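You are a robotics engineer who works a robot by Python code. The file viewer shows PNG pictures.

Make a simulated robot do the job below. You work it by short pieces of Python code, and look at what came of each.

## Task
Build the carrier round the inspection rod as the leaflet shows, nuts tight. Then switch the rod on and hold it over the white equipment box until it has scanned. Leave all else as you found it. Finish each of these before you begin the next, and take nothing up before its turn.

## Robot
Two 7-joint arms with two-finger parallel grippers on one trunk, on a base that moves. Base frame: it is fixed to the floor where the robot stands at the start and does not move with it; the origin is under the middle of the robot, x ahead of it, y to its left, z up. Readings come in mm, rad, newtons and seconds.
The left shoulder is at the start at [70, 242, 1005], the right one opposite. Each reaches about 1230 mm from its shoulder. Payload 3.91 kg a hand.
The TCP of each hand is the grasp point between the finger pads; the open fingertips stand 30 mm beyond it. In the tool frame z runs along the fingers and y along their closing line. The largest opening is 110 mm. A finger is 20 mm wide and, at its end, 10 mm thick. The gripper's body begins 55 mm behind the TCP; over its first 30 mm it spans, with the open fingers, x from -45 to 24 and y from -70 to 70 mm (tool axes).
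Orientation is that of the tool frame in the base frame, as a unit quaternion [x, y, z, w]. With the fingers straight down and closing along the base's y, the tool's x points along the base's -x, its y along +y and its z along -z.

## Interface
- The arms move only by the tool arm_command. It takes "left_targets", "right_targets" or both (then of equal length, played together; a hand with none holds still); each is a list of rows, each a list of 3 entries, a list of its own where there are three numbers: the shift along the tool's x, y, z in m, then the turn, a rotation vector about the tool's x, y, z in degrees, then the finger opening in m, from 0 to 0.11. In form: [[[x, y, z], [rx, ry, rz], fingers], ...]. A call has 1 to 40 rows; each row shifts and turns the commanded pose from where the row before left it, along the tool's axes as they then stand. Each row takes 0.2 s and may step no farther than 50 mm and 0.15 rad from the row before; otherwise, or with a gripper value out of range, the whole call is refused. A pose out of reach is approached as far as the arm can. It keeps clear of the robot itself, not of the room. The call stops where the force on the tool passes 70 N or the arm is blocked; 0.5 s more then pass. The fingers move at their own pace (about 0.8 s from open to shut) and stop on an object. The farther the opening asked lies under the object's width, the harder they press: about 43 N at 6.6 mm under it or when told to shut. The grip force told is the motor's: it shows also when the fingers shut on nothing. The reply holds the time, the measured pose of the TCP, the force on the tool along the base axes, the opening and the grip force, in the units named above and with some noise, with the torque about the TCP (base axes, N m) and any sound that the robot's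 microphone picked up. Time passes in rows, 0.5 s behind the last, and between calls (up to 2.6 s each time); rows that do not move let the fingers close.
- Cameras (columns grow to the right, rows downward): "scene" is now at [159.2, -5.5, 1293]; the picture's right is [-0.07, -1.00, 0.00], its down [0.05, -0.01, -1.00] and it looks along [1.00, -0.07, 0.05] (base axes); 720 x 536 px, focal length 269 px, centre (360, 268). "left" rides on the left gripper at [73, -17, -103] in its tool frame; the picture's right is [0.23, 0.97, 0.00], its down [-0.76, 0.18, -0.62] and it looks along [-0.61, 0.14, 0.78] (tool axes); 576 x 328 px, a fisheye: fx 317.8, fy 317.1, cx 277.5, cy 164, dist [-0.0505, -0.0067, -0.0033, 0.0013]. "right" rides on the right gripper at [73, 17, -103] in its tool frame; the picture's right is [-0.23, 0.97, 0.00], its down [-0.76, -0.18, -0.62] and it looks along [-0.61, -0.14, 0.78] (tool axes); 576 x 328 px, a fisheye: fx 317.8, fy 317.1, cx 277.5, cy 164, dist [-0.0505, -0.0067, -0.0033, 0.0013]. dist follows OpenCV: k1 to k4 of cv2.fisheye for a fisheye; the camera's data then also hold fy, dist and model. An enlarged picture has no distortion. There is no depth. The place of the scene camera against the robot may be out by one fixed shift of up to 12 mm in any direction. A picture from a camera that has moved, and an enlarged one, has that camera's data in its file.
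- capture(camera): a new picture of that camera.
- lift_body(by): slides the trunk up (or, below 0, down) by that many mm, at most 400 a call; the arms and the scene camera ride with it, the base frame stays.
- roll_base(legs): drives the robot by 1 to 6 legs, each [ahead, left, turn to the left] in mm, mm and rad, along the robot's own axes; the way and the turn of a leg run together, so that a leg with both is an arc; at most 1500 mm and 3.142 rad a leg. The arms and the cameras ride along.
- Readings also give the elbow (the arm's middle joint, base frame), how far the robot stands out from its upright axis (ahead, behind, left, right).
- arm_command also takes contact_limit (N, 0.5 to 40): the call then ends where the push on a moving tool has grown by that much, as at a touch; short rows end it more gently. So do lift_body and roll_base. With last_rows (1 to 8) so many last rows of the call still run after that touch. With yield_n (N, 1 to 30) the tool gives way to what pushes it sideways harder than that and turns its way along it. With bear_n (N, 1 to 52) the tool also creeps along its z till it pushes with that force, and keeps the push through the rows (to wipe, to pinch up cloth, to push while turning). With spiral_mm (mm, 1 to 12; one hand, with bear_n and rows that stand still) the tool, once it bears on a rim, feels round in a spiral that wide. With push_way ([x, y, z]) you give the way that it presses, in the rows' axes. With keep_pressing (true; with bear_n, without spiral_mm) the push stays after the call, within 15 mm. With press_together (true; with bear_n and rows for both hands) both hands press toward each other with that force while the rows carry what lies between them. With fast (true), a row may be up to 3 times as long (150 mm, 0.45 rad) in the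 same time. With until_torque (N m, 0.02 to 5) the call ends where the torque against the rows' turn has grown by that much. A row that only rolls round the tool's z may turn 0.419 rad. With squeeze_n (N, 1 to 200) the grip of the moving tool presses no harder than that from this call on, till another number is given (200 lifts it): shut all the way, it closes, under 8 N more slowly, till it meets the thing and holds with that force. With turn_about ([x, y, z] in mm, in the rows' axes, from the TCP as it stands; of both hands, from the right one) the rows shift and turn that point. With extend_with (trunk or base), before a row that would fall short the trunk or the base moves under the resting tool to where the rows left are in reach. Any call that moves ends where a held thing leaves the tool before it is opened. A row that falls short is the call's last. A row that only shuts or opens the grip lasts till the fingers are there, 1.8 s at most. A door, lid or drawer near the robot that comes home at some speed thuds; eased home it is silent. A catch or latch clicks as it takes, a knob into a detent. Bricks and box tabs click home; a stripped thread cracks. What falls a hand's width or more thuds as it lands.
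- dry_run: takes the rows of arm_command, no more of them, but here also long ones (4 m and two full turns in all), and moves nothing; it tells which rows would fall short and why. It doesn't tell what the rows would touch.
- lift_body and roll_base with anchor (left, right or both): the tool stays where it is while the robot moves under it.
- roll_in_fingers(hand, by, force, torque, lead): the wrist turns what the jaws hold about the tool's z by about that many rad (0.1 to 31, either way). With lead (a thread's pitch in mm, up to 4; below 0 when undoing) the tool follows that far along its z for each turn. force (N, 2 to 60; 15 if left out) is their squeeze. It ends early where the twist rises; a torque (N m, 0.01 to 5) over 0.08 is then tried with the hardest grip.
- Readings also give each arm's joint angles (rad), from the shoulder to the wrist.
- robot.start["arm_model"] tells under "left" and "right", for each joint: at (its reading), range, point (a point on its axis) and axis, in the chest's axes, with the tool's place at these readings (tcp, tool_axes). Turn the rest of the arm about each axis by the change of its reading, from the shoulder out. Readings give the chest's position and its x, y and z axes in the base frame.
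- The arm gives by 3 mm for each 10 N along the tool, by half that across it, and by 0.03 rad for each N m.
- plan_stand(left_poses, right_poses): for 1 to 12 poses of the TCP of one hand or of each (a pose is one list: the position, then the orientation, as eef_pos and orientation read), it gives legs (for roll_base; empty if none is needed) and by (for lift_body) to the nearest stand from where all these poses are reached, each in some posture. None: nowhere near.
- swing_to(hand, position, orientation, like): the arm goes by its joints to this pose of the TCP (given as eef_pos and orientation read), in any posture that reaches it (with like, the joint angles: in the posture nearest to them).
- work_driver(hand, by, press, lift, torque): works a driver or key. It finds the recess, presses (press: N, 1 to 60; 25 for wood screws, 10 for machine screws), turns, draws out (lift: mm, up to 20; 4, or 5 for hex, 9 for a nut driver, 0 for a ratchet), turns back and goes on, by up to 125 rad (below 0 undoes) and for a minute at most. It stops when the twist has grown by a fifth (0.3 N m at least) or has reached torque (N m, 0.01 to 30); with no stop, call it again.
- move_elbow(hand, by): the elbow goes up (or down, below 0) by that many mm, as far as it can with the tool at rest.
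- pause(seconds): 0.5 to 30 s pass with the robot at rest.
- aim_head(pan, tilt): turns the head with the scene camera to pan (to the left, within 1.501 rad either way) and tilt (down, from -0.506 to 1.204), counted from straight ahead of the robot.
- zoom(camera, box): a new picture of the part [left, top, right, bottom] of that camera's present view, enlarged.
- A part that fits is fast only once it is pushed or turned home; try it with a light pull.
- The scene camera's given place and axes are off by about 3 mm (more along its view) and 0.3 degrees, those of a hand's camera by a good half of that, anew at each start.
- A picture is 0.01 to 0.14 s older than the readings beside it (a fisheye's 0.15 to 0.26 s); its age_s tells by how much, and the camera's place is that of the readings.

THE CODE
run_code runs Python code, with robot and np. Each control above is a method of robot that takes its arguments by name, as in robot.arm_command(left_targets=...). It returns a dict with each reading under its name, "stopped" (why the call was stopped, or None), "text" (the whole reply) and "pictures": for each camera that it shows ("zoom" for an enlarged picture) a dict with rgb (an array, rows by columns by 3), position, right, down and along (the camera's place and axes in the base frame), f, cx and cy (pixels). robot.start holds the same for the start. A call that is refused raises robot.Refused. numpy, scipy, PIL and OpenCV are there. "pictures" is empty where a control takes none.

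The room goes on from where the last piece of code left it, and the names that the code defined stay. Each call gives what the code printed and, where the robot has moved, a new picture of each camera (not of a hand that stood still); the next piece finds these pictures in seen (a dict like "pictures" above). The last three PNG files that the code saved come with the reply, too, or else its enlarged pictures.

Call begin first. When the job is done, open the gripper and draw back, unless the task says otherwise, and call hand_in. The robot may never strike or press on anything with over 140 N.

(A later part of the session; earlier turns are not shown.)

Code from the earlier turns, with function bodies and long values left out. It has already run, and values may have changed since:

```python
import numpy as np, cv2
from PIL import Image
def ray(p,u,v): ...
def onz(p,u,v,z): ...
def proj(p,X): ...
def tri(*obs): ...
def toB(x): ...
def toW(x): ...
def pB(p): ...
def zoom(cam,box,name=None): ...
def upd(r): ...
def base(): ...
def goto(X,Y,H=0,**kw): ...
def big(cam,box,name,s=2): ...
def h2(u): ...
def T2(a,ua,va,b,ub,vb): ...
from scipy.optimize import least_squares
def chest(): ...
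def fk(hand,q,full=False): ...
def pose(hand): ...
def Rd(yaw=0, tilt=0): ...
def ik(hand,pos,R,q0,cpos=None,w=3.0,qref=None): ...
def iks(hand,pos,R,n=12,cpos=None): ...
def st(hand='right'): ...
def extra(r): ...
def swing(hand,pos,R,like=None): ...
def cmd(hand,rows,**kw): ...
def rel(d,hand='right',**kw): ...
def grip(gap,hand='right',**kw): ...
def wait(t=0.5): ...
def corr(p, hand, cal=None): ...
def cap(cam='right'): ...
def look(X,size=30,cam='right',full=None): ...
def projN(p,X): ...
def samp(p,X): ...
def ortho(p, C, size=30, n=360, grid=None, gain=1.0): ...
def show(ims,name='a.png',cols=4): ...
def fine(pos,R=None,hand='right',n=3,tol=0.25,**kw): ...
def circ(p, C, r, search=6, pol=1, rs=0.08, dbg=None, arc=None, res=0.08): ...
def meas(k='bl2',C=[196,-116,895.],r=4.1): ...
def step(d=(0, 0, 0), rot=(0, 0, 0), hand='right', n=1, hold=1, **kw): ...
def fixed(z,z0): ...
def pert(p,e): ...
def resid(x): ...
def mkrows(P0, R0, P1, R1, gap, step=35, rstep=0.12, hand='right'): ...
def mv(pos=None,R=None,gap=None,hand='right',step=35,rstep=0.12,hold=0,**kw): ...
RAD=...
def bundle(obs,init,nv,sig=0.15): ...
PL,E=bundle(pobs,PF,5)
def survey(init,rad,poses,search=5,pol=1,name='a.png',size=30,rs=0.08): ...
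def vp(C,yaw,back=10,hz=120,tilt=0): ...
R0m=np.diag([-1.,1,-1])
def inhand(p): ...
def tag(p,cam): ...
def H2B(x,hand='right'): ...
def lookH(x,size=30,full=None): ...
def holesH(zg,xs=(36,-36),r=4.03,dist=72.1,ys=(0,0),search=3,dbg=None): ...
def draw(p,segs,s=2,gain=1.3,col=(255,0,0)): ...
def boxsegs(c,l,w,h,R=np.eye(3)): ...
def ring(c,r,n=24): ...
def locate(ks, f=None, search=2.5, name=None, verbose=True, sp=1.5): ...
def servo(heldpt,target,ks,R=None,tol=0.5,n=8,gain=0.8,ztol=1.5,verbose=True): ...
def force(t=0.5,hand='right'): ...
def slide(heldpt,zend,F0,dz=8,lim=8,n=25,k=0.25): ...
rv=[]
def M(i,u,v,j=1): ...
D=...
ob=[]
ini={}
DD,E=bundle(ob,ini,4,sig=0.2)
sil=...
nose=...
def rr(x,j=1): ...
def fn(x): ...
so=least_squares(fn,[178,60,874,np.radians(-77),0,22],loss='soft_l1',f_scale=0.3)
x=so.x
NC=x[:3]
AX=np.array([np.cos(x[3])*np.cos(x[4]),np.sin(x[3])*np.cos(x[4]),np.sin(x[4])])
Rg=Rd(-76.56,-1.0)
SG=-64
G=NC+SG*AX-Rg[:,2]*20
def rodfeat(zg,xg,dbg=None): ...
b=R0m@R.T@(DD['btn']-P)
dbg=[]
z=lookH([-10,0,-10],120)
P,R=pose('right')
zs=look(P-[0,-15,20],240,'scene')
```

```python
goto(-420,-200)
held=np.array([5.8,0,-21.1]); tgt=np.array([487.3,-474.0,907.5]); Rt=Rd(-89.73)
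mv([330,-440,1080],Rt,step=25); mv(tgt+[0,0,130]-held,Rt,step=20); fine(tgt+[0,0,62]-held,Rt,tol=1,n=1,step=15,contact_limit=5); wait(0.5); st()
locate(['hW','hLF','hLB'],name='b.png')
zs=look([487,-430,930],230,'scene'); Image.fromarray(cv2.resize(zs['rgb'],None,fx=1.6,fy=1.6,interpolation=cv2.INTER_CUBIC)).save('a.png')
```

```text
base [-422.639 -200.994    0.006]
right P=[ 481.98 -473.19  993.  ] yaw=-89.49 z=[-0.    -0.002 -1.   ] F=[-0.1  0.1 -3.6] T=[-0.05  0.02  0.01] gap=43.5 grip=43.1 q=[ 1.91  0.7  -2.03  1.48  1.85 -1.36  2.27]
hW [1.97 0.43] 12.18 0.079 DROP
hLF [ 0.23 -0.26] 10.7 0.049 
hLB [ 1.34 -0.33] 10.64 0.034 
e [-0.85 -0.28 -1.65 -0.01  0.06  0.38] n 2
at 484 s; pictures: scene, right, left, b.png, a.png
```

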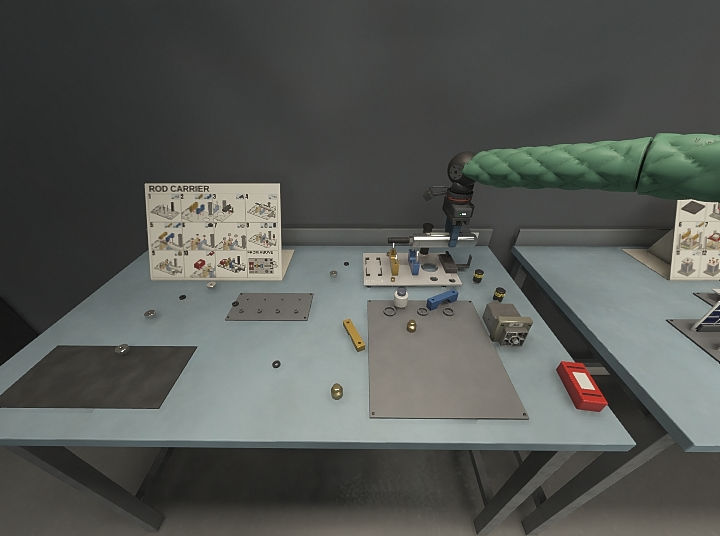

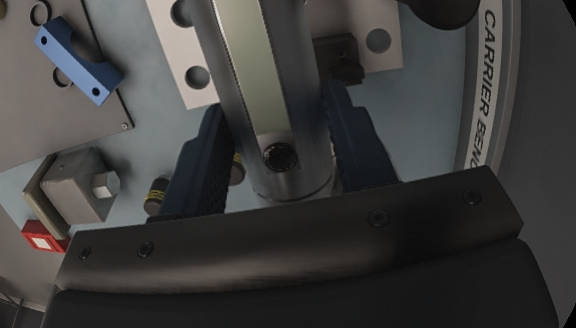

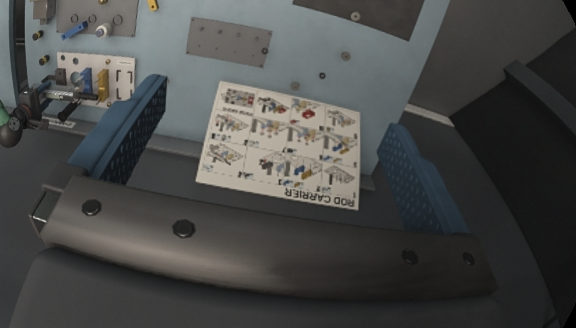

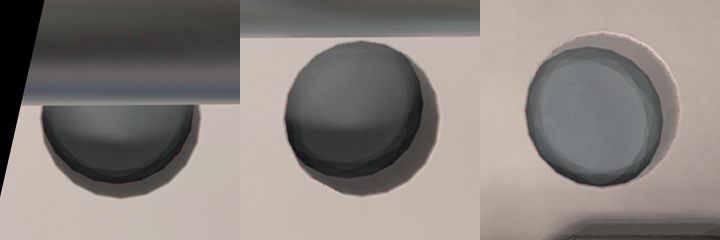

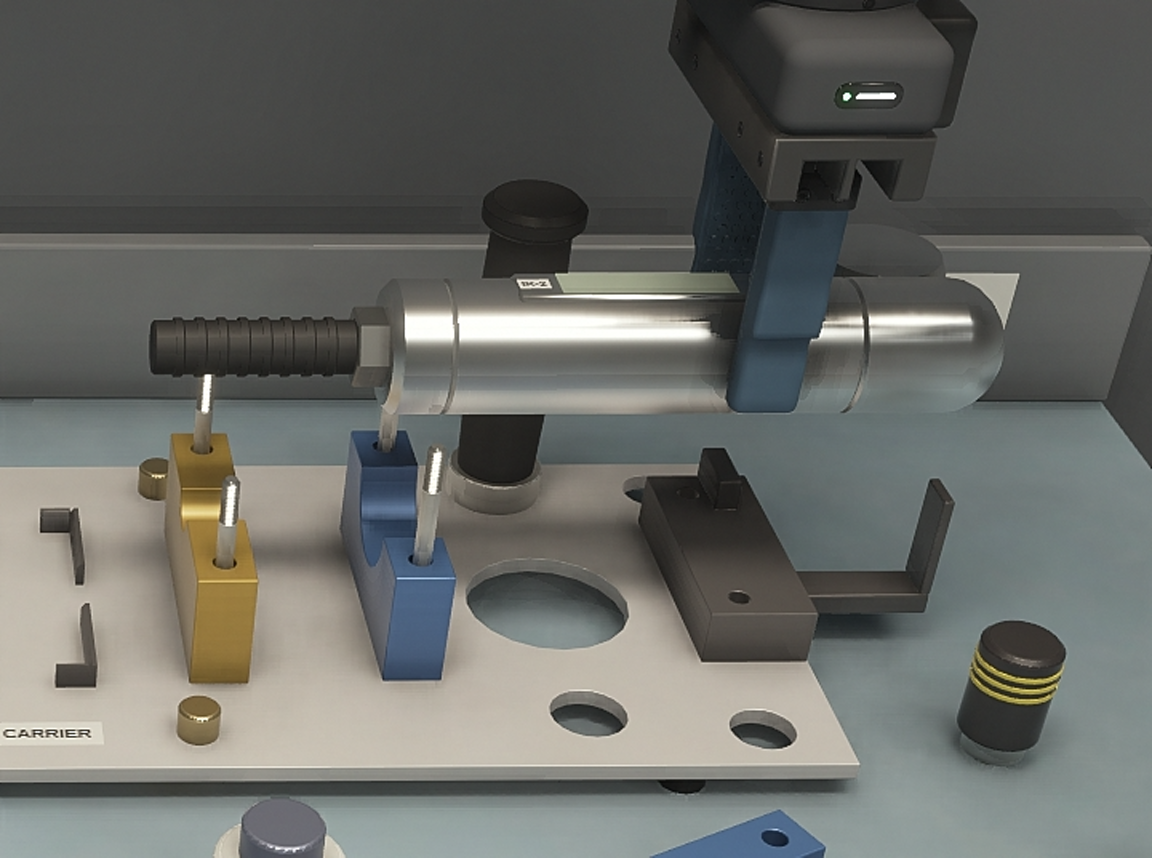

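```python
def TP(t,h,R): return np.array(t,float)-R@R0m@h
fine(TP(tgt+[0,0,50],held,Rt),Rt,tol=1,n=1,step=10,contact_limit=5)
mv(TP(tgt+[0,0,28],held,Rt),Rt,step=8,contact_limit=5)
servo(held,tgt+[0,0,24],['hLF','hLB'],Rt,tol=0.7,ztol=3); st()
zs=look([487,-430,910],230,'scene'); Image.fromarray(cv2.resize(zs['rgb'],None,fx=1.6,fy=1.6,interpolation=cv2.INTER_CUBIC)).save('a.png')
```

```text
err [-1.42  0.5  -3.02] rot [-0.21  0.23 -0.11] e [-0.11  0.22 -0.16]
err [-0.64  0.38 -0.99] rot [-0.2   0.24 -0.15] e [ 0.07 -1.06 -1.49]
err [ 1.04  0.38 -0.01] rot [-0.21  0.27 -0.17] e [-1.49 -0.17 -0.26]
err [1.05 0.3  0.01] rot [-0.21  0.27 -0.17] e [-1.39 -0.11 -0.29]
err [-0.2   0.18  0.86] rot [-0.21  0.21 -0.16] e [-0.61 -0.27 -1.54]
right P=[ 487.99 -468.18  953.3 ] yaw=-89.49 z=[ 0.004  0.004 -1.   ] F=[ 0.6  0.4 -3.6] T=[-0.1   0.01  0.02] gap=43.5 grip=42.7 q=[ 1.86  0.68 -2.04  1.47  1.83 -1.31  2.27]
at 492 s; pictures: scene, right, a.png
```

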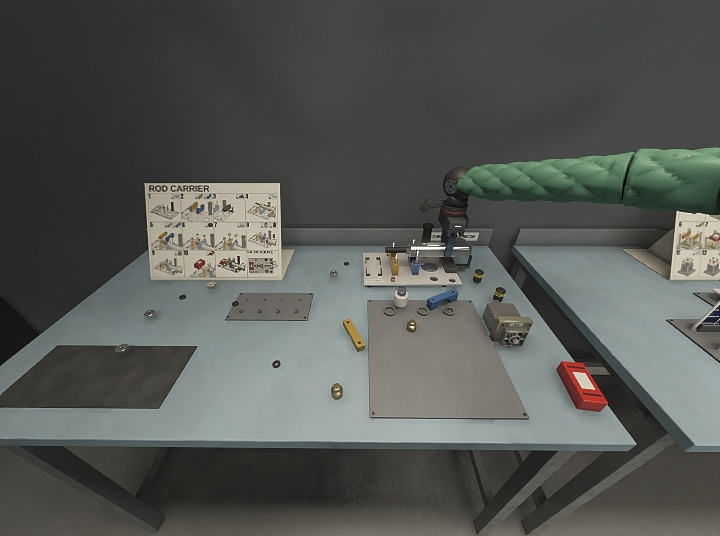

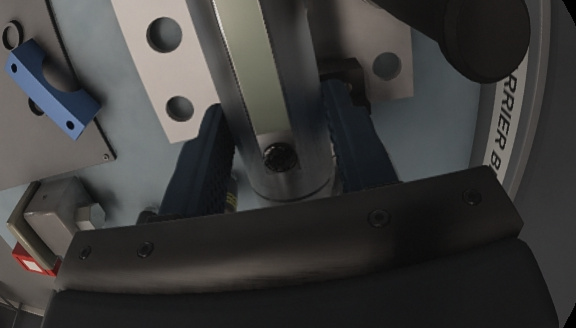

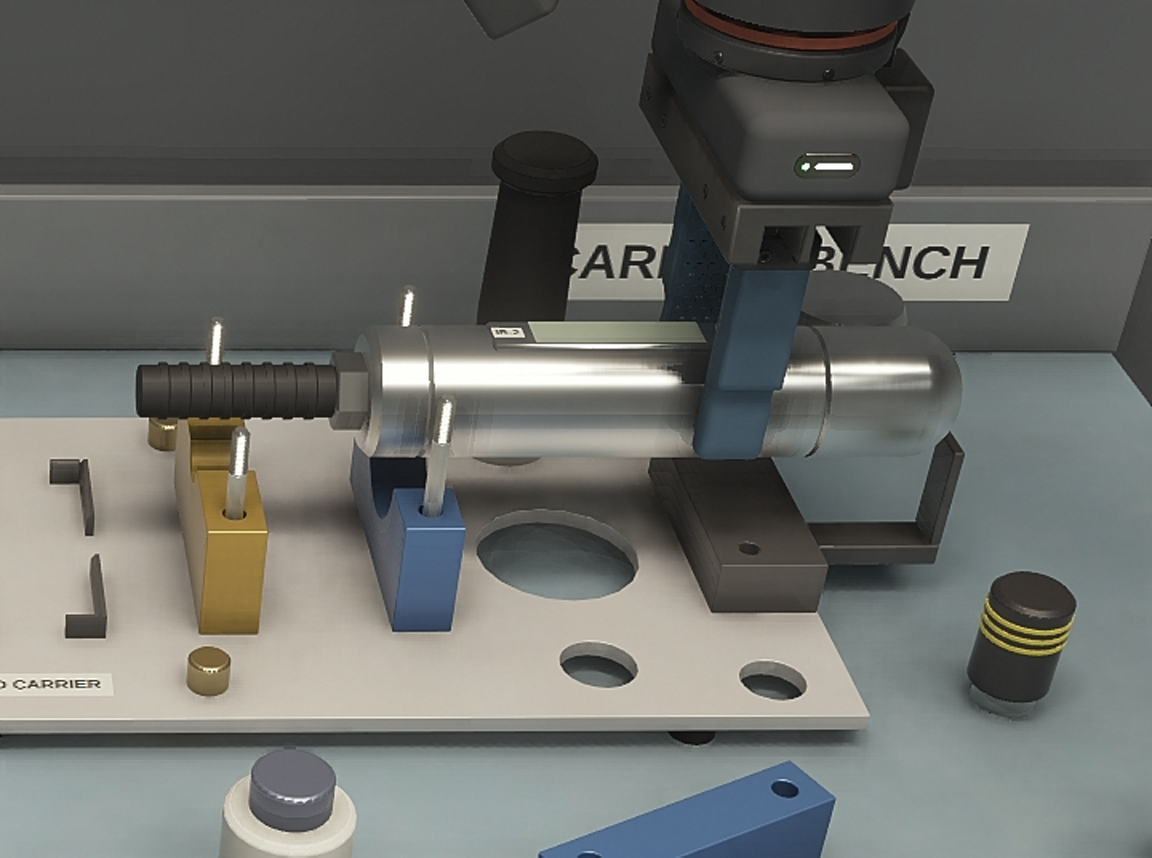

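```python
F0=(force(1.0)+force(1.0))/2; print(F0)
print(slide(held,907.8,F0,dz=5,lim=6,n=12)); st()
zs=look([487,-430,910],230,'scene'); Image.fromarray(cv2.resize(zs['rgb'],None,fx=1.6,fy=1.6,interpolation=cv2.INTER_CUBIC)).save('a.png')
```

```text
[-0.72   0.402 -4.3  ]
  z 932.1 [ 488.1 -473.9] F [ 0.1 -0.5  0.6]
  z 926.0 [ 488.3 -473.6] F [ 1.3 -0.   0.5]
  z 922.3 [ 489.6 -475.4] F [ 0.5 -1.2  0.1]
  z 919.7 [ 488.3 -474.2] F [ 0.7 -0.4  0.2]
  z 913.5 [ 488.  -473.7] F [ 1.1 -1.   0.6]
  z 907.7 [ 489.1 -473.4] F [ 1.2 -0.5  0.7]
  z 907.5 [ 489.2 -473.9] F [ 1.2 -0.7  5.2]
True
right P=[ 489.06 -468.06  928.6 ] yaw=-89.49 z=[ 0.004 -0.001 -1.   ] F=[ 0.4 -0.3  0.9] T=[-0.17  0.02  0.05] gap=43.5 grip=43.3 q=[ 1.84  0.68 -2.05  1.46  1.81 -1.28  2.27]
at 506 s; pictures: scene, right, a.png
```

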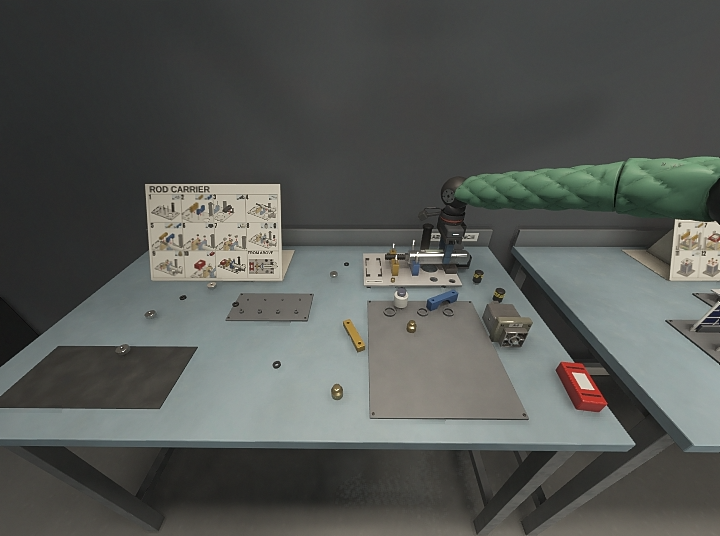

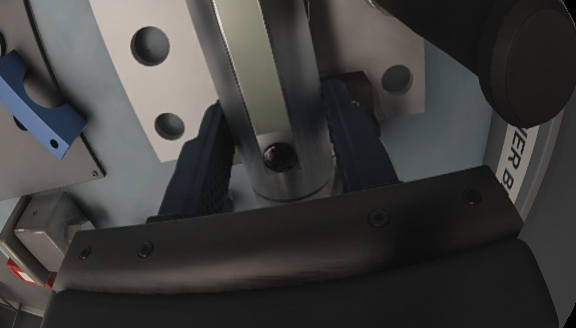

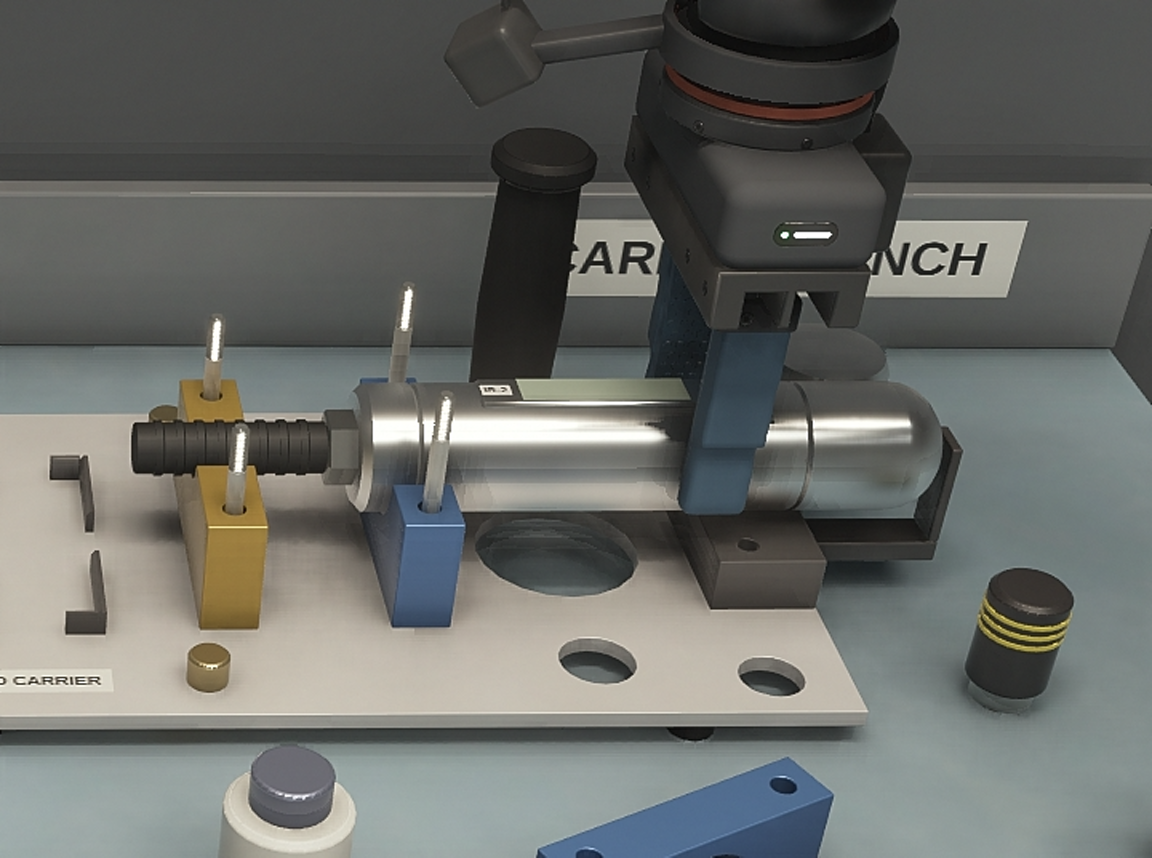

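```python
grip(58); mv([None,None,1050],step=15); grip(110)
mv([430,-440,1050],Rd(0)); wait(0.6)
f=cap(); z1=look([487,-500,910],130,full=f); z2=look([487,-350,910],130,full=f)
locate(['bF','bB','yF','yB','hW','hLF'],f)
show([ortho(z1,[497,-500,907.5],140,700,grid=10,gain=1.3),ortho(z2,[487,-350,907.5],140,700,grid=10,gain=1.3)])
```

```text
bF [ 0.58 -0.51] 2.14 0.062 
bB [-2.69 -2.24] 2.04 0.209 DROP
yF [ 0.49 -0.77] 2.01 0.051 
yB [-2.09 -0.85] 1.86 0.215 DROP
hW [ 0.64 -0.51] 12.56 0.032 
hLF [ 0.65 -0.3 ] 10.58 0.041 
e [-0.76  0.43  0.52  0.18 -0.02 -0.05] n 4
at 515 s; pictures: scene, right, a.png
```

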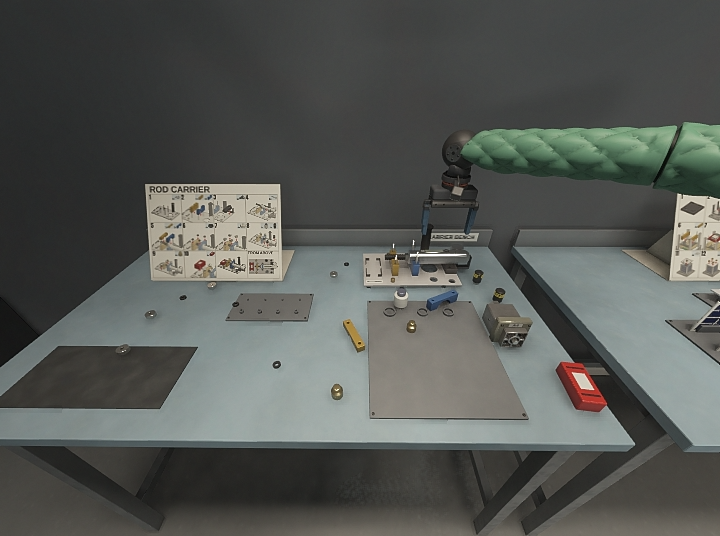

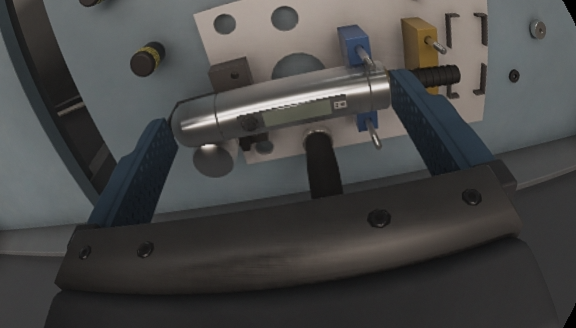

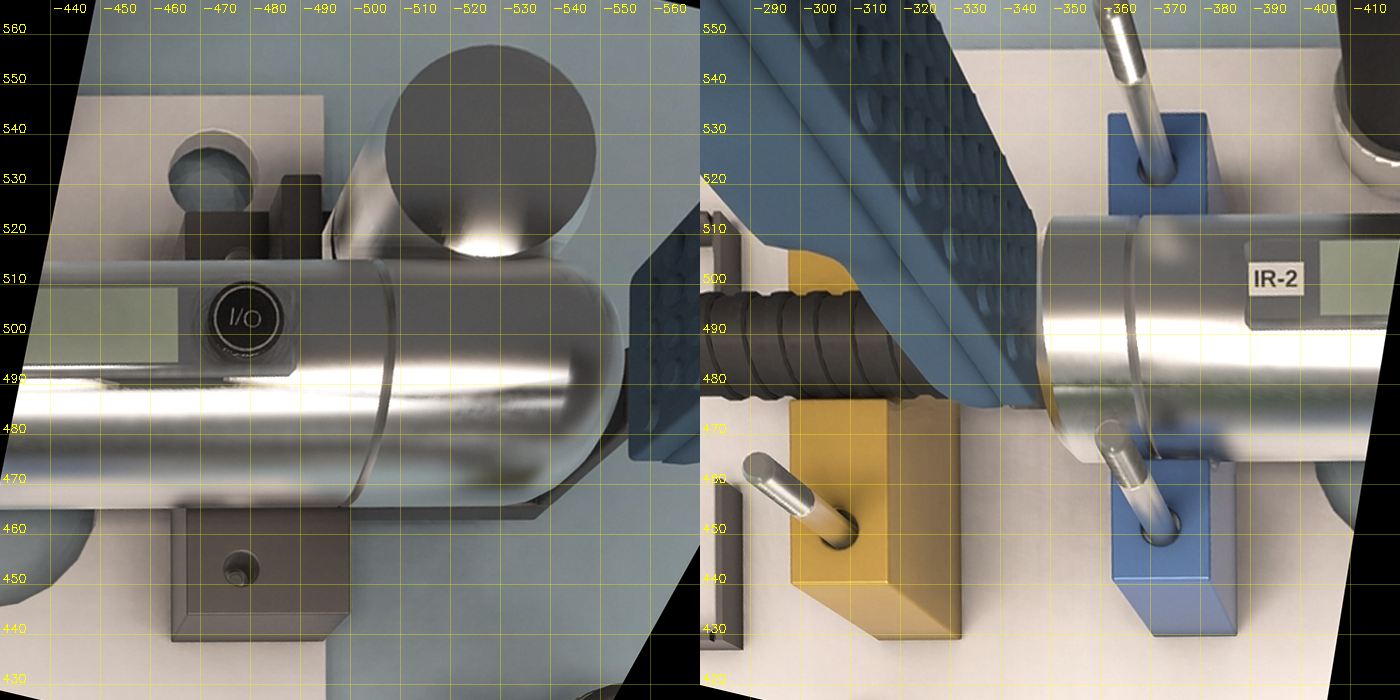

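```python
A=np.array([234.54,-165.5,869.5]);B=np.array([168.92,-195.26,869.5]); Cm=(A+B)/2; Rg=Rd(24.4)
mv(Cm+[0,0,170],Rg,gap=36); fine(Cm+[0,0,50],Rg,tol=0.8,n=1); wait(0.5); st()
def pickbar(zg_abs,depth,r=4.03,dist=72.1):
    hh=holesH(zg_abs-pose('right')[0][2]); c=(hh[0]+hh[1])/2
    P,R=pose('right'); G=H2B(c); G[2]=zg_abs+30-depth
    r_=mv(G,step=8,contact_limit=5); wait(0.5); st()
    hh=holesH(zg_abs-pose('right')[0][2]); c=(hh[0]+hh[1])/2
    d=pose('right')[1]@R0m@np.array([0,c[1],c[2]+30-depth])
    if np.abs(d).max()>1.0: step(d)
    grip(0); st(); zg=zg_abs-pose('right')[0][2]
    step((0,0,6),n=3); mv([None,None,1030],step=25); wait(0.5); st()
    dbg=[]; hh=holesH(zg,dbg=dbg); return hh,dbg
hh,dbg=pickbar(869.5,9); c=(hh[0]+hh[1])/2
Image.fromarray(draw(lookH([-10,0,-25],100),boxsegs(c,94,20,18),s=1.5)).save('a.png')
```

```text
right P=[ 203.82 -180.33  919.3 ] yaw=24.47 z=[-0.002  0.004 -1.   ] F=[ 0.6  0.4 -0.5] T=[-0.01  0.   -0.01] gap=36.1 grip=0.0 q=[ 1.81  0.48 -1.91  2.06  1.65 -1.26  1.11]
[ 33.04   0.25 -49.8 ] 3.89 0.05
[-39.     0.48 -49.8 ] 4.23 0.03
level fit [array([ 33.127,   0.238, -49.925]), array([-38.972,   0.467, -49.925])]
right P=[ 201.5  -181.25  892.7 ] yaw=24.47 z=[-0.     0.003 -1.   ] F=[-0.4 -0.1  0.7] T=[-0.01  0.    0.02] gap=36.1 grip=0.1 q=[ 1.77  0.48 -1.93  2.06  1.6  -1.25  1.12]
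[ 35.04   1.16 -23.2 ] 3.92 0.05
[-37.2    1.28 -23.2 ] 4.17 0.07
level fit [array([ 34.829,   1.189, -22.951]), array([-37.271,   1.31 , -22.951])]
right P=[ 201.96 -181.07  891.7 ] yaw=24.47 z=[-0.     0.003 -1.   ] F=[0.5 0.1 0. ] T=[ 0.03  0.02 -0.01] gap=19.0 grip=42.6 q=[ 1.77  0.48 -1.93  2.06  1.6  -1.25  1.12]
right P=[ 202.58 -179.16 1032.1 ] yaw=24.47 z=[-0.003  0.003 -1.   ] F=[-0.4  0.2 -1.2] T=[-0.02  0.04  0.  ] gap=19.0 grip=42.8 q=[ 1.92  0.5  -1.81  2.05  1.81 -1.37  1.07]
[ 36.36  -0.17 -22.2 ] 3.88 0.03
[-36.51  -0.03 -22.2 ] 4.23 0.053
level fit [array([ 35.217,   0.009, -20.857]), array([-36.883,   0.14 , -20.857])]
at 526 s; pictures: scene, right, a.png
```

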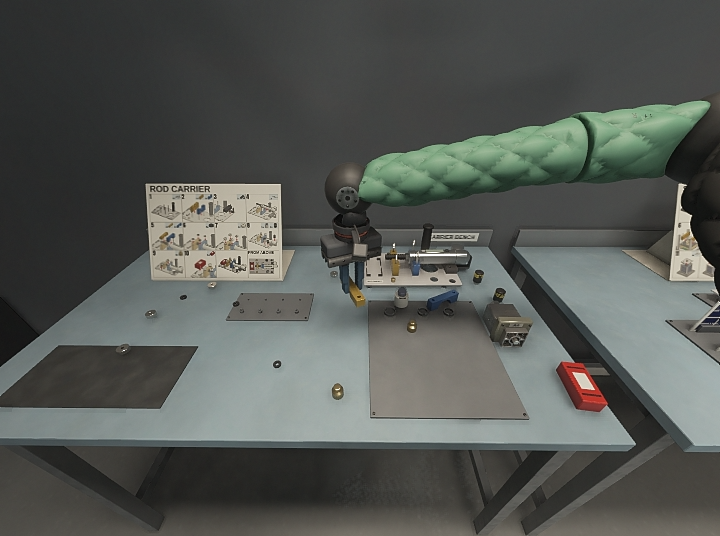

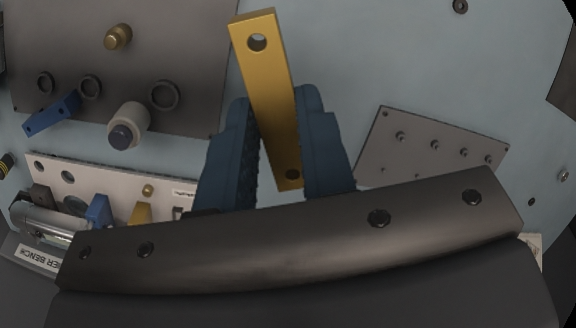

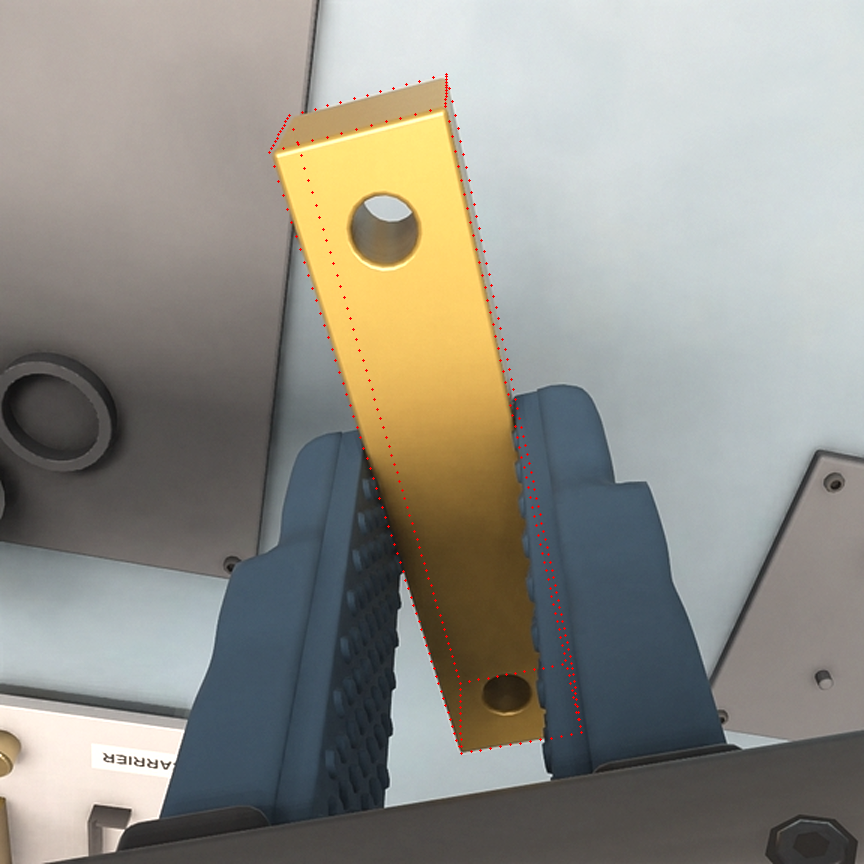

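```python
held=np.array([-0.5,0.1,-39.5]); tgt=(PL['yB']+PL['yF'])/2; Rt=Rd(0.2)
mv([420,-300,1040],Rt); mv(TP(tgt+[0,0,14],held,Rt),Rt,step=20); wait(0.5)
KS=['bF','bB','hW','hLF']
locate(KS,name='b.png')
ok=servo(held,tgt+[0,0,2.5],KS,Rt); st()
F0=(force(1.0)+force(1.0))/2
if ok:
    r=step((0,0,-8),n=4,hold=0,contact_limit=4); print(H2B(held))
    if H2B(held)[2]<936.5: print(slide(held,908,F0,dz=6,lim=5))
st()
zs=look(tgt,60,'scene'); Image.fromarray(zs['rgb']).save('a.png')
```

```text
bF [-1.13 -0.57] 1.97 0.014 
bB [-2.5  -0.43] 2.44 0.154 DROP
hW [-0.93 -0.55] 12.59 0.048 
hLF [-0.86 -0.37] 10.59 0.033 
e [ 1.04  0.84  0.53 -0.24  0.16 -0.86] n 3
err [ -0.16  -0.64 -11.06] rot [0.13 0.05 0.01] e [0.86 0.72 0.53]
err [-1.   -0.11 -2.11] rot [ 0.15  0.09 -0.  ] e [0.08 0.43 0.08]
err [ 0.25 -0.23 -0.89] rot [ 0.13  0.08 -0.03] e [ 0.21  1.41 -0.13]
right P=[ 486.5  -307.64  982.1 ] yaw=0.16 z=[ 0.002 -0.003 -1.   ] F=[-0.3  0.1 -1.3] T=[-0.01  0.    0.01] gap=19.0 grip=42.9 q=[ 1.8   0.5  -1.89  1.44  1.79 -1.39  0.89]
[ 485.641 -308.737  934.799]
  z 934.8 [ 485.6 -308.7] F [ 0.5 -0.2 -1.2]
  z 927.8 [ 485.5 -307.9] F [ 1.3 -0.3 -0.9]
  z 922.2 [ 486.4 -306.3] F [ 0.2  0.3 -0.9]
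  z 917.0 [ 486.6 -308.1] F [ 0.   0.6 -0.2]
  z 910.6 [ 486.6 -307.5] F [0.  0.8 0.3]
  z 907.9 [ 486.2 -308.2] F [-0.   3.1 -1.3]
True
right P=[ 486.57 -308.17  947.4 ] yaw=0.16 z=[ 0.002 -0.003 -1.   ] F=[ 0.1  3.4 -1.6] T=[ 0.2  -0.    0.15] gap=19.0 grip=43.1 q=[ 1.76  0.5  -1.9   1.44  1.76 -1.36  0.89]
at 546 s; pictures: scene, right, b.png, a.png
```

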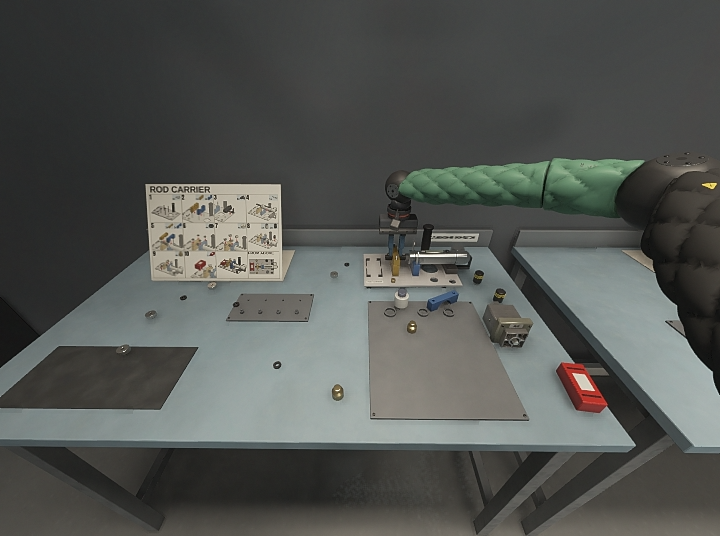

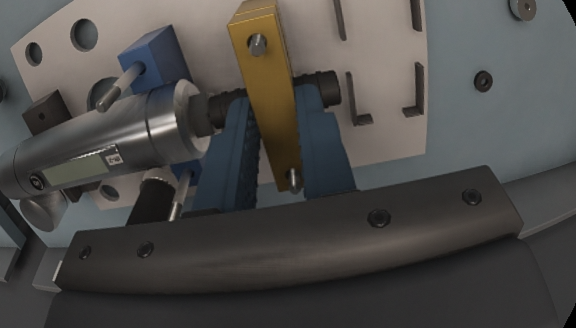

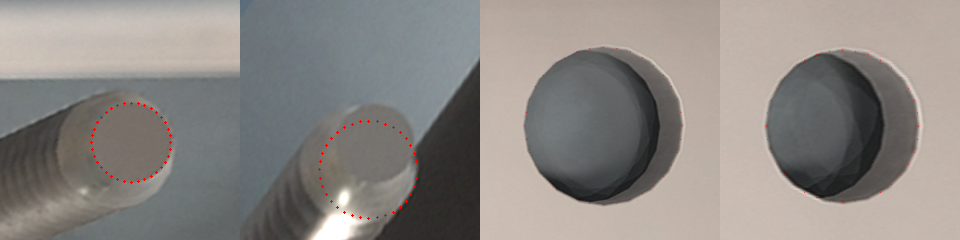

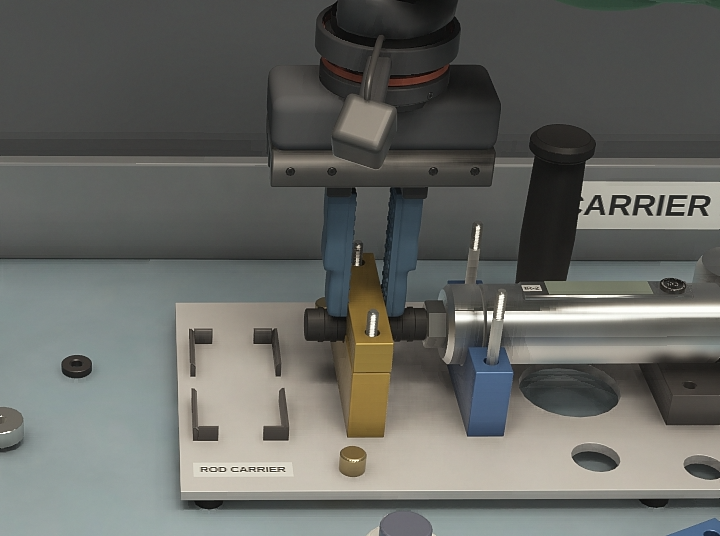

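```python
step((0,0.6,0)); grip(30); mv([None,None,1040],step=15); grip(110)
C=[316,-427,886]
o=survey({'a':[332.5,-459,887],'b':[300.5,-395,887]},4.03,[vp(C,20,10,120),vp(C,110,25,120),vp(C,-63,25,110)],search=4,name='b.png')
d=o['a']-o['b']; print(np.linalg.norm(d),np.degrees(np.arctan2(d[1],d[0])),np.degrees(d[2]/72)); st()
zs=look(C,60,'scene'); Image.fromarray(zs['rgb']).save('a.png')
```

```text
0 a [ 333.52 -460.23  887.  ] 4.0 0.03 
0 b [ 301.51 -395.42  887.  ] 4.01 0.05 
1 a [ 333.11 -458.68  887.  ] 4.24 0.029 
1 b [ 301.4  -393.85  887.  ] 3.97 0.047 
2 a [ 334.15 -461.34  887.  ] 4.03 0.03 
2 b [ 302.07 -396.27  887.  ] 4.07 0.042 
rms 0.030130775273587235
a [ 333.07 -459.74  889.33]
b [ 301.5  -395.49  889.05]
71.58266178359085 -63.830202730341554 0.2216176793986747
right P=[ 305.28 -407.54  995.9 ] yaw=-63.02 z=[ 0.004 -0.002 -1.   ] F=[-0.1 -0.7 -0.5] T=[0.01 0.01 0.04] gap=109.7 grip=0.1 q=[ 1.92  0.84 -1.95  1.96  1.74 -1.38  2.17]
at 564 s; pictures: scene, right, b.png, a.png
```

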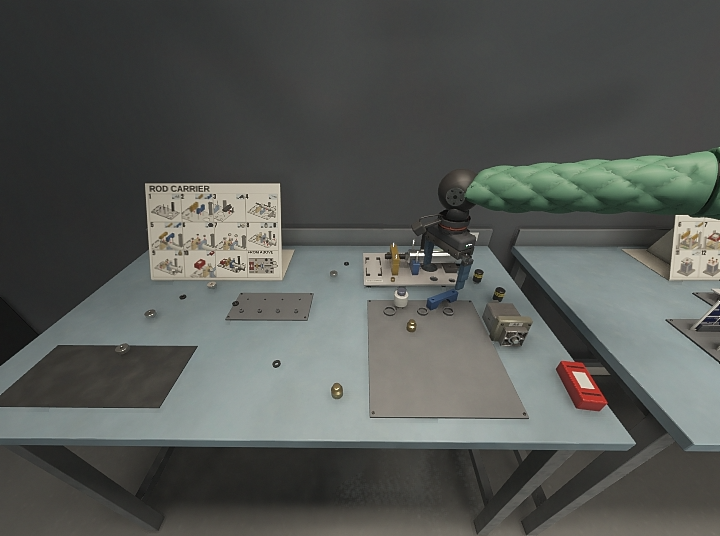

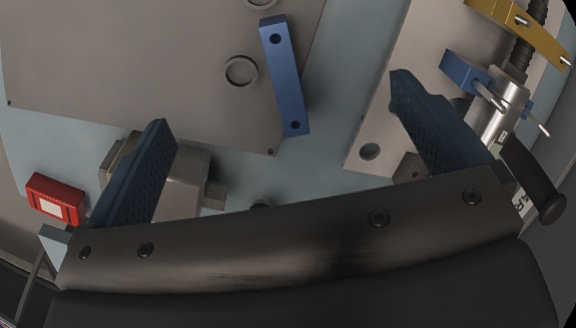

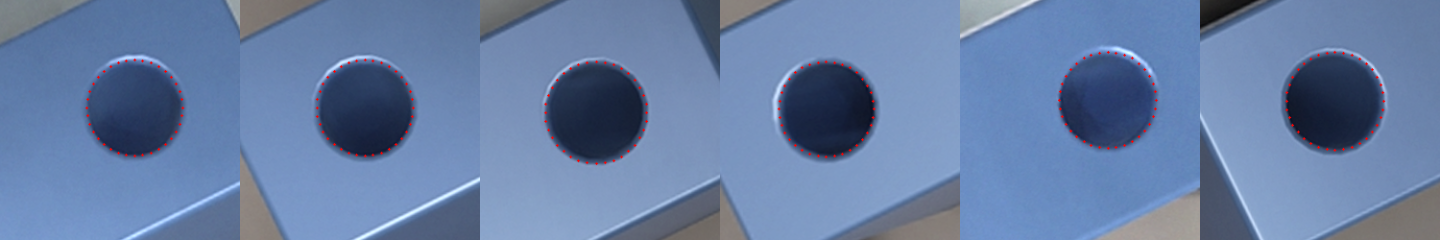

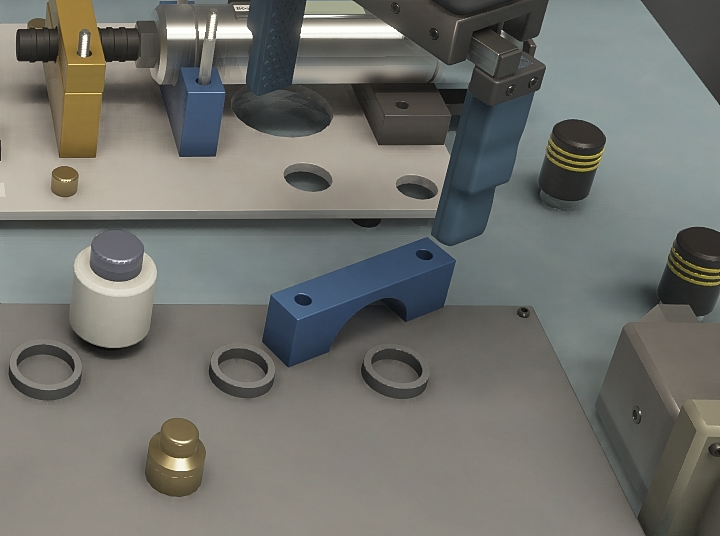

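```python
Cm=(o['a']+o['b'])/2; Rg=Rd(-63.8)
mv(Cm+[0,0,90],Rg,gap=36); fine(Cm+[0,0,48],Rg,tol=0.8,n=1); wait(0.5); st()
hh,dbg=pickbar(887.8,9); c=(hh[0]+hh[1])/2
Image.fromarray(draw(lookH([-10,0,-25],100),boxsegs(c,94,20,30),s=1.5)).save('a.png')
```

```text
right P=[ 319.17 -426.31  936.4 ] yaw=-63.89 z=[-0.002 -0.002 -1.   ] F=[ 0.6  0.4 -0.7] T=[-0.   -0.01  0.01] gap=36.4 grip=0.0 q=[ 1.86  0.85 -1.98  1.93  1.68 -1.33  2.15]
[ 33.88  -1.18 -48.6 ] 3.97 0.031
[-37.65  -1.32 -48.6 ] 4.06 0.075
level fit [array([ 34.724,  -1.318, -49.829]), array([-37.376,  -1.46 , -49.829])]
right P=[ 316.81 -427.75  910.2 ] yaw=-63.89 z=[-0.004 -0.002 -1.   ] F=[0.1 0.2 0. ] T=[ 0.02 -0.01  0.02] gap=36.4 grip=0.1 q=[ 1.84  0.84 -2.    1.93  1.65 -1.29  2.15]
[ 34.94   1.12 -22.4 ] 3.99 0.032
[-37.09   1.07 -22.4 ] 4.06 0.046
level fit [array([ 35.046,   1.103, -22.522]), array([-37.054,   1.052, -22.522])]
right P=[ 317.25 -428.07  908.2 ] yaw=-63.64 z=[ 0.006 -0.003 -1.   ] F=[-0.8  1.3 -0.2] T=[-0.03 -0.05  0.  ] gap=19.1 grip=43.0 q=[ 1.83  0.84 -2.    1.93  1.64 -1.29  2.16]
right P=[ 317.98 -426.51 1031.1 ] yaw=-63.79 z=[ 0.006 -0.003 -1.   ] F=[ 0.3  0.4 -0.8] T=[ 0.02 -0.03 -0.04] gap=19.1 grip=43.3 q=[ 1.96  0.86 -1.94  1.92  1.78 -1.42  2.13]
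[ 35.25  -0.03 -20.4 ] 3.96 0.045
[-36.72   0.11 -20.4 ] 4.05 0.082
level fit [array([ 35.448,  -0.06 , -20.63 ]), array([-36.652,   0.076, -20.63 ])]
at 574 s; pictures: scene, right, a.png
```

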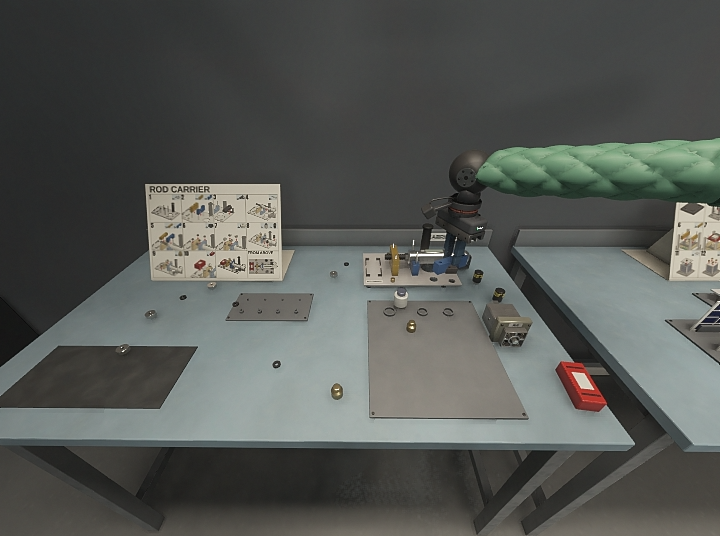

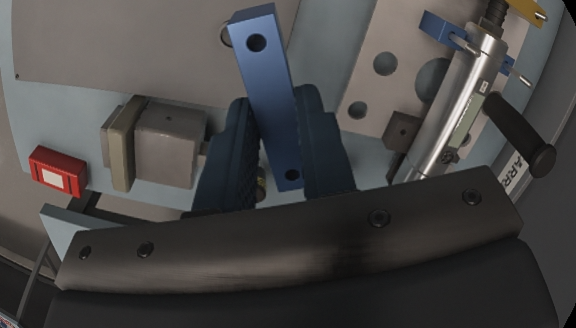

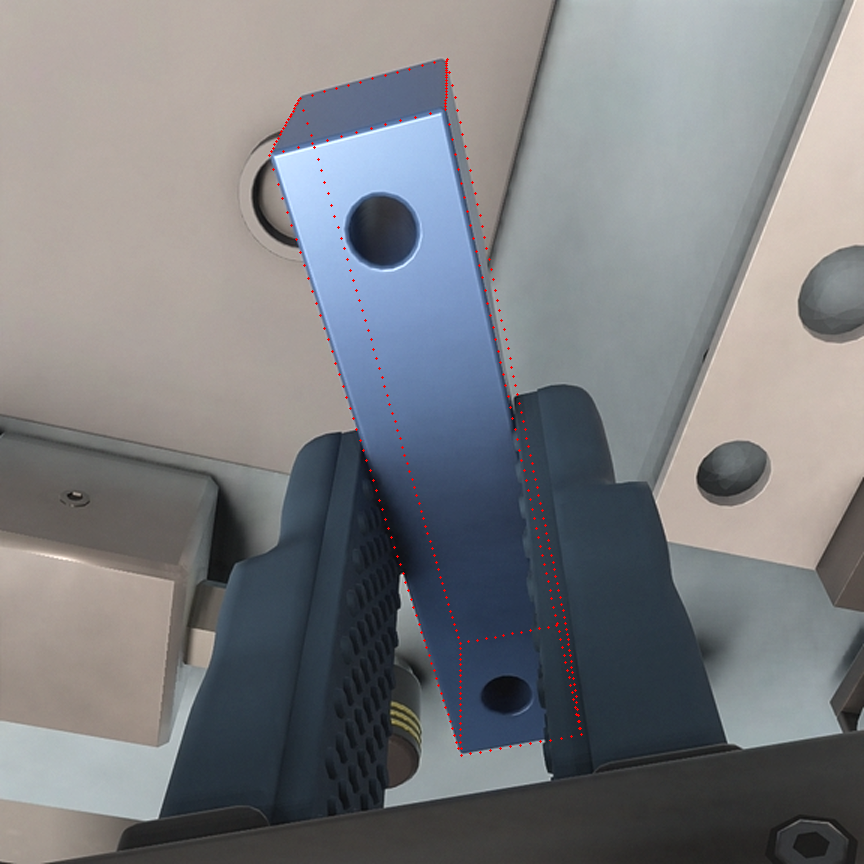

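```python
held=np.array([-0.6,0.0,-50.7]); tgt=(PL['bB']+PL['bF'])/2; Rt=Rd(0.3)
def addfeat(new,ks):
    wait(0.5); f=cap(); P,R,e=locate(ks,f,verbose=False); dbg=[]
    for k,(X,r_,pol) in new.items():
        z=pert(look(X,30,full=f),e); X2,rr,er=circ(z,np.array(X,float),r_,search=3,pol=pol,dbg=dbg); print(k,X2,round(rr,2),round(er,3)); PL[k]=X2; RAD[k]=rr
    return dbg
mv([420,-360,1060],Rt); mv([455,-365,1030],Rt)
dbg=addfeat({'btn':([488,-473.7,931.5],6.85,1),'restF':([461.6,-483.5,886.8],3.85,1)},['yF','yB','hW','hLF','bF'])
mv(TP(tgt+[0,0,14],held,Rt),Rt,step=20); wait(0.5)
KS=['yB','btn','restF']
locate(KS,name='b.png')
ok=servo(held,tgt+[0,0,2.5],KS,Rt); st()
zs=look(tgt,60,'scene'); show([zs['rgb'],np.vstack(dbg)])
```

```text
btn [ 489.108 -473.471  931.5  ] 6.88 0.035
restF [ 460.408 -482.39   886.8  ] 3.89 0.041
yB [ 0.08 -0.15] 2.09 0.085 
btn [0.33 0.66] 6.83 0.035 
restF [0.82 0.49] 3.87 0.035 
e [-0.67 -0.03  0.93 -0.1   0.32 -1.4 ] n 3
err [ -1.13  -1.37 -13.06] rot [ 0.02 -0.06 -0.18] e [-0.07  0.15  0.05]
err [ 0.27  0.07 -3.15] rot [ 0.08  0.01 -0.3 ] e [-0.27  1.52  0.45]
err [-0.66  0.13  1.17] rot [ 0.13 -0.05  0.36] e [ 0.22  0.07 -0.47]
err [-0.28  0.28 -0.89] rot [ 0.11 -0.09 -0.11] e [-0.24  0.99  0.59]
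right P=[ 488.07 -372.8  1004.6 ] yaw=0.32 z=[-0.    -0.003 -1.   ] F=[ 0.3 -1.1 -1. ] T=[ 0.01 -0.01 -0.03] gap=19.1 grip=42.8 q=[ 1.81  0.59 -1.85  1.45  1.78 -1.45  0.82]
at 584 s; pictures: scene, right, b.png, a.png
```

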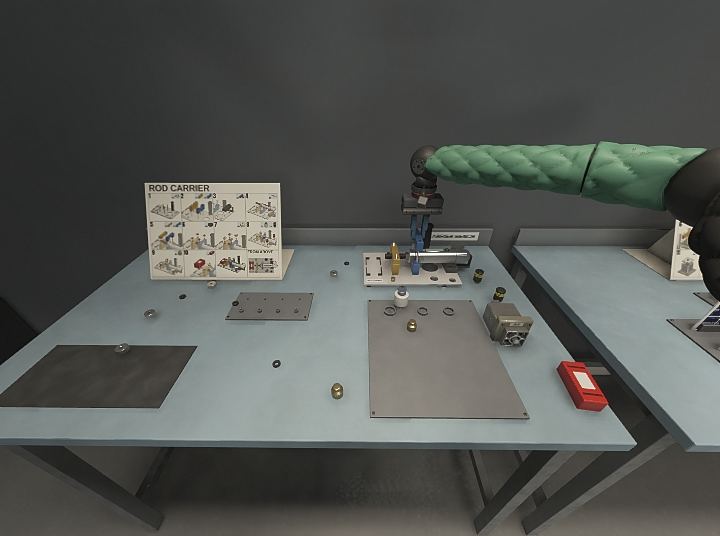

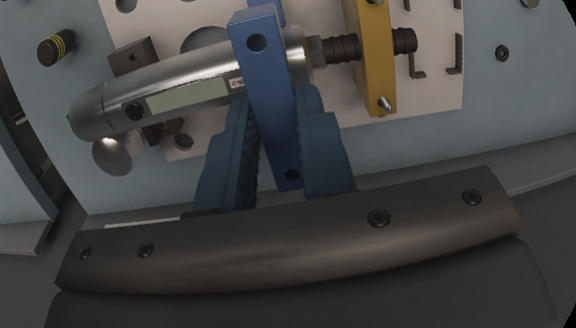

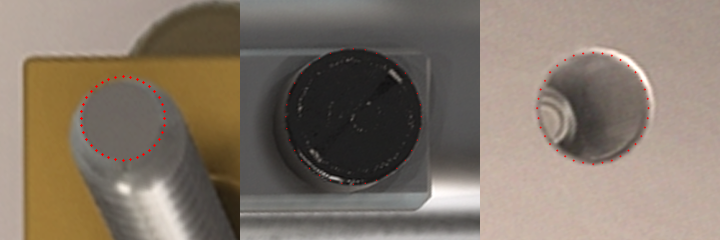

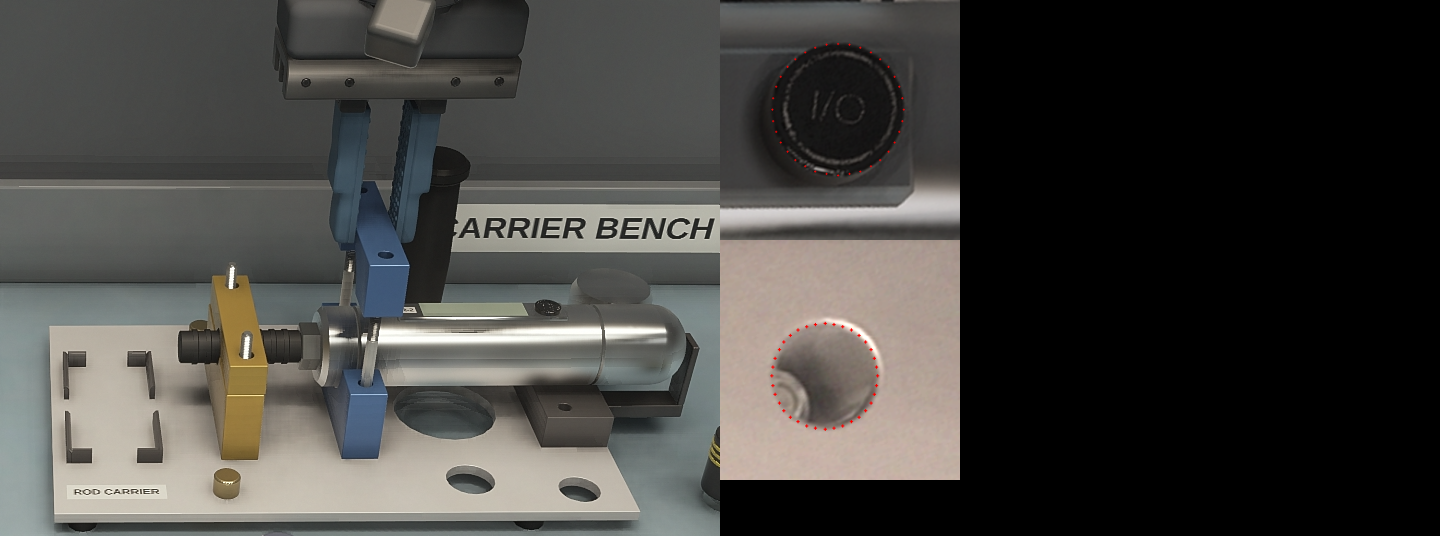

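```python
F0=(force(1.0)+force(1.0))/2
r=step((0,0,-8),n=4,hold=0,contact_limit=4); print(H2B(held))
if H2B(held)[2]<948.8: print(slide(held,909.5,F0,dz=6,lim=5))
st()
zs=look(tgt,60,'scene'); Image.fromarray(zs['rgb']).save('a.png')
```

```text
[ 487.449 -373.857  946.802]
  z 946.7 [ 487.4 -373.8] F [-0.2  3.2  0.8]
  z 938.4 [ 486.2 -373.1] F [ 0.5  1.1 -0. ]
  z 933.3 [ 487.2 -373.8] F [-0.8  1.3 -0.1]
  z 928.5 [ 485.7 -371.1] F [0.6 1.1 1.6]
  z 921.4 [ 485.9 -371. ] F [0.1 0.7 0.3]
  z 916.1 [ 485.9 -372. ] F [-0.2  0.6  0.1]
  z 909.8 [ 486.2 -371.6] F [-0.8  0.4  0.6]
  z 907.4 [ 488.  -371.2] F [-1.   0.   0.1]
  z 907.5 [ 487.  -372.1] F [-1.4  0.3  4.7]
True
right P=[ 487.55 -372.04  958.2 ] yaw=0.41 z=[ 0.001 -0.002 -1.   ] F=[-1.3 -0.1  3.4] T=[ 0.06 -0.02  0.  ] gap=19.1 grip=43.4 q=[ 1.75  0.6  -1.86  1.46  1.74 -1.4   0.83]
at 603 s; pictures: scene, right, a.png
```

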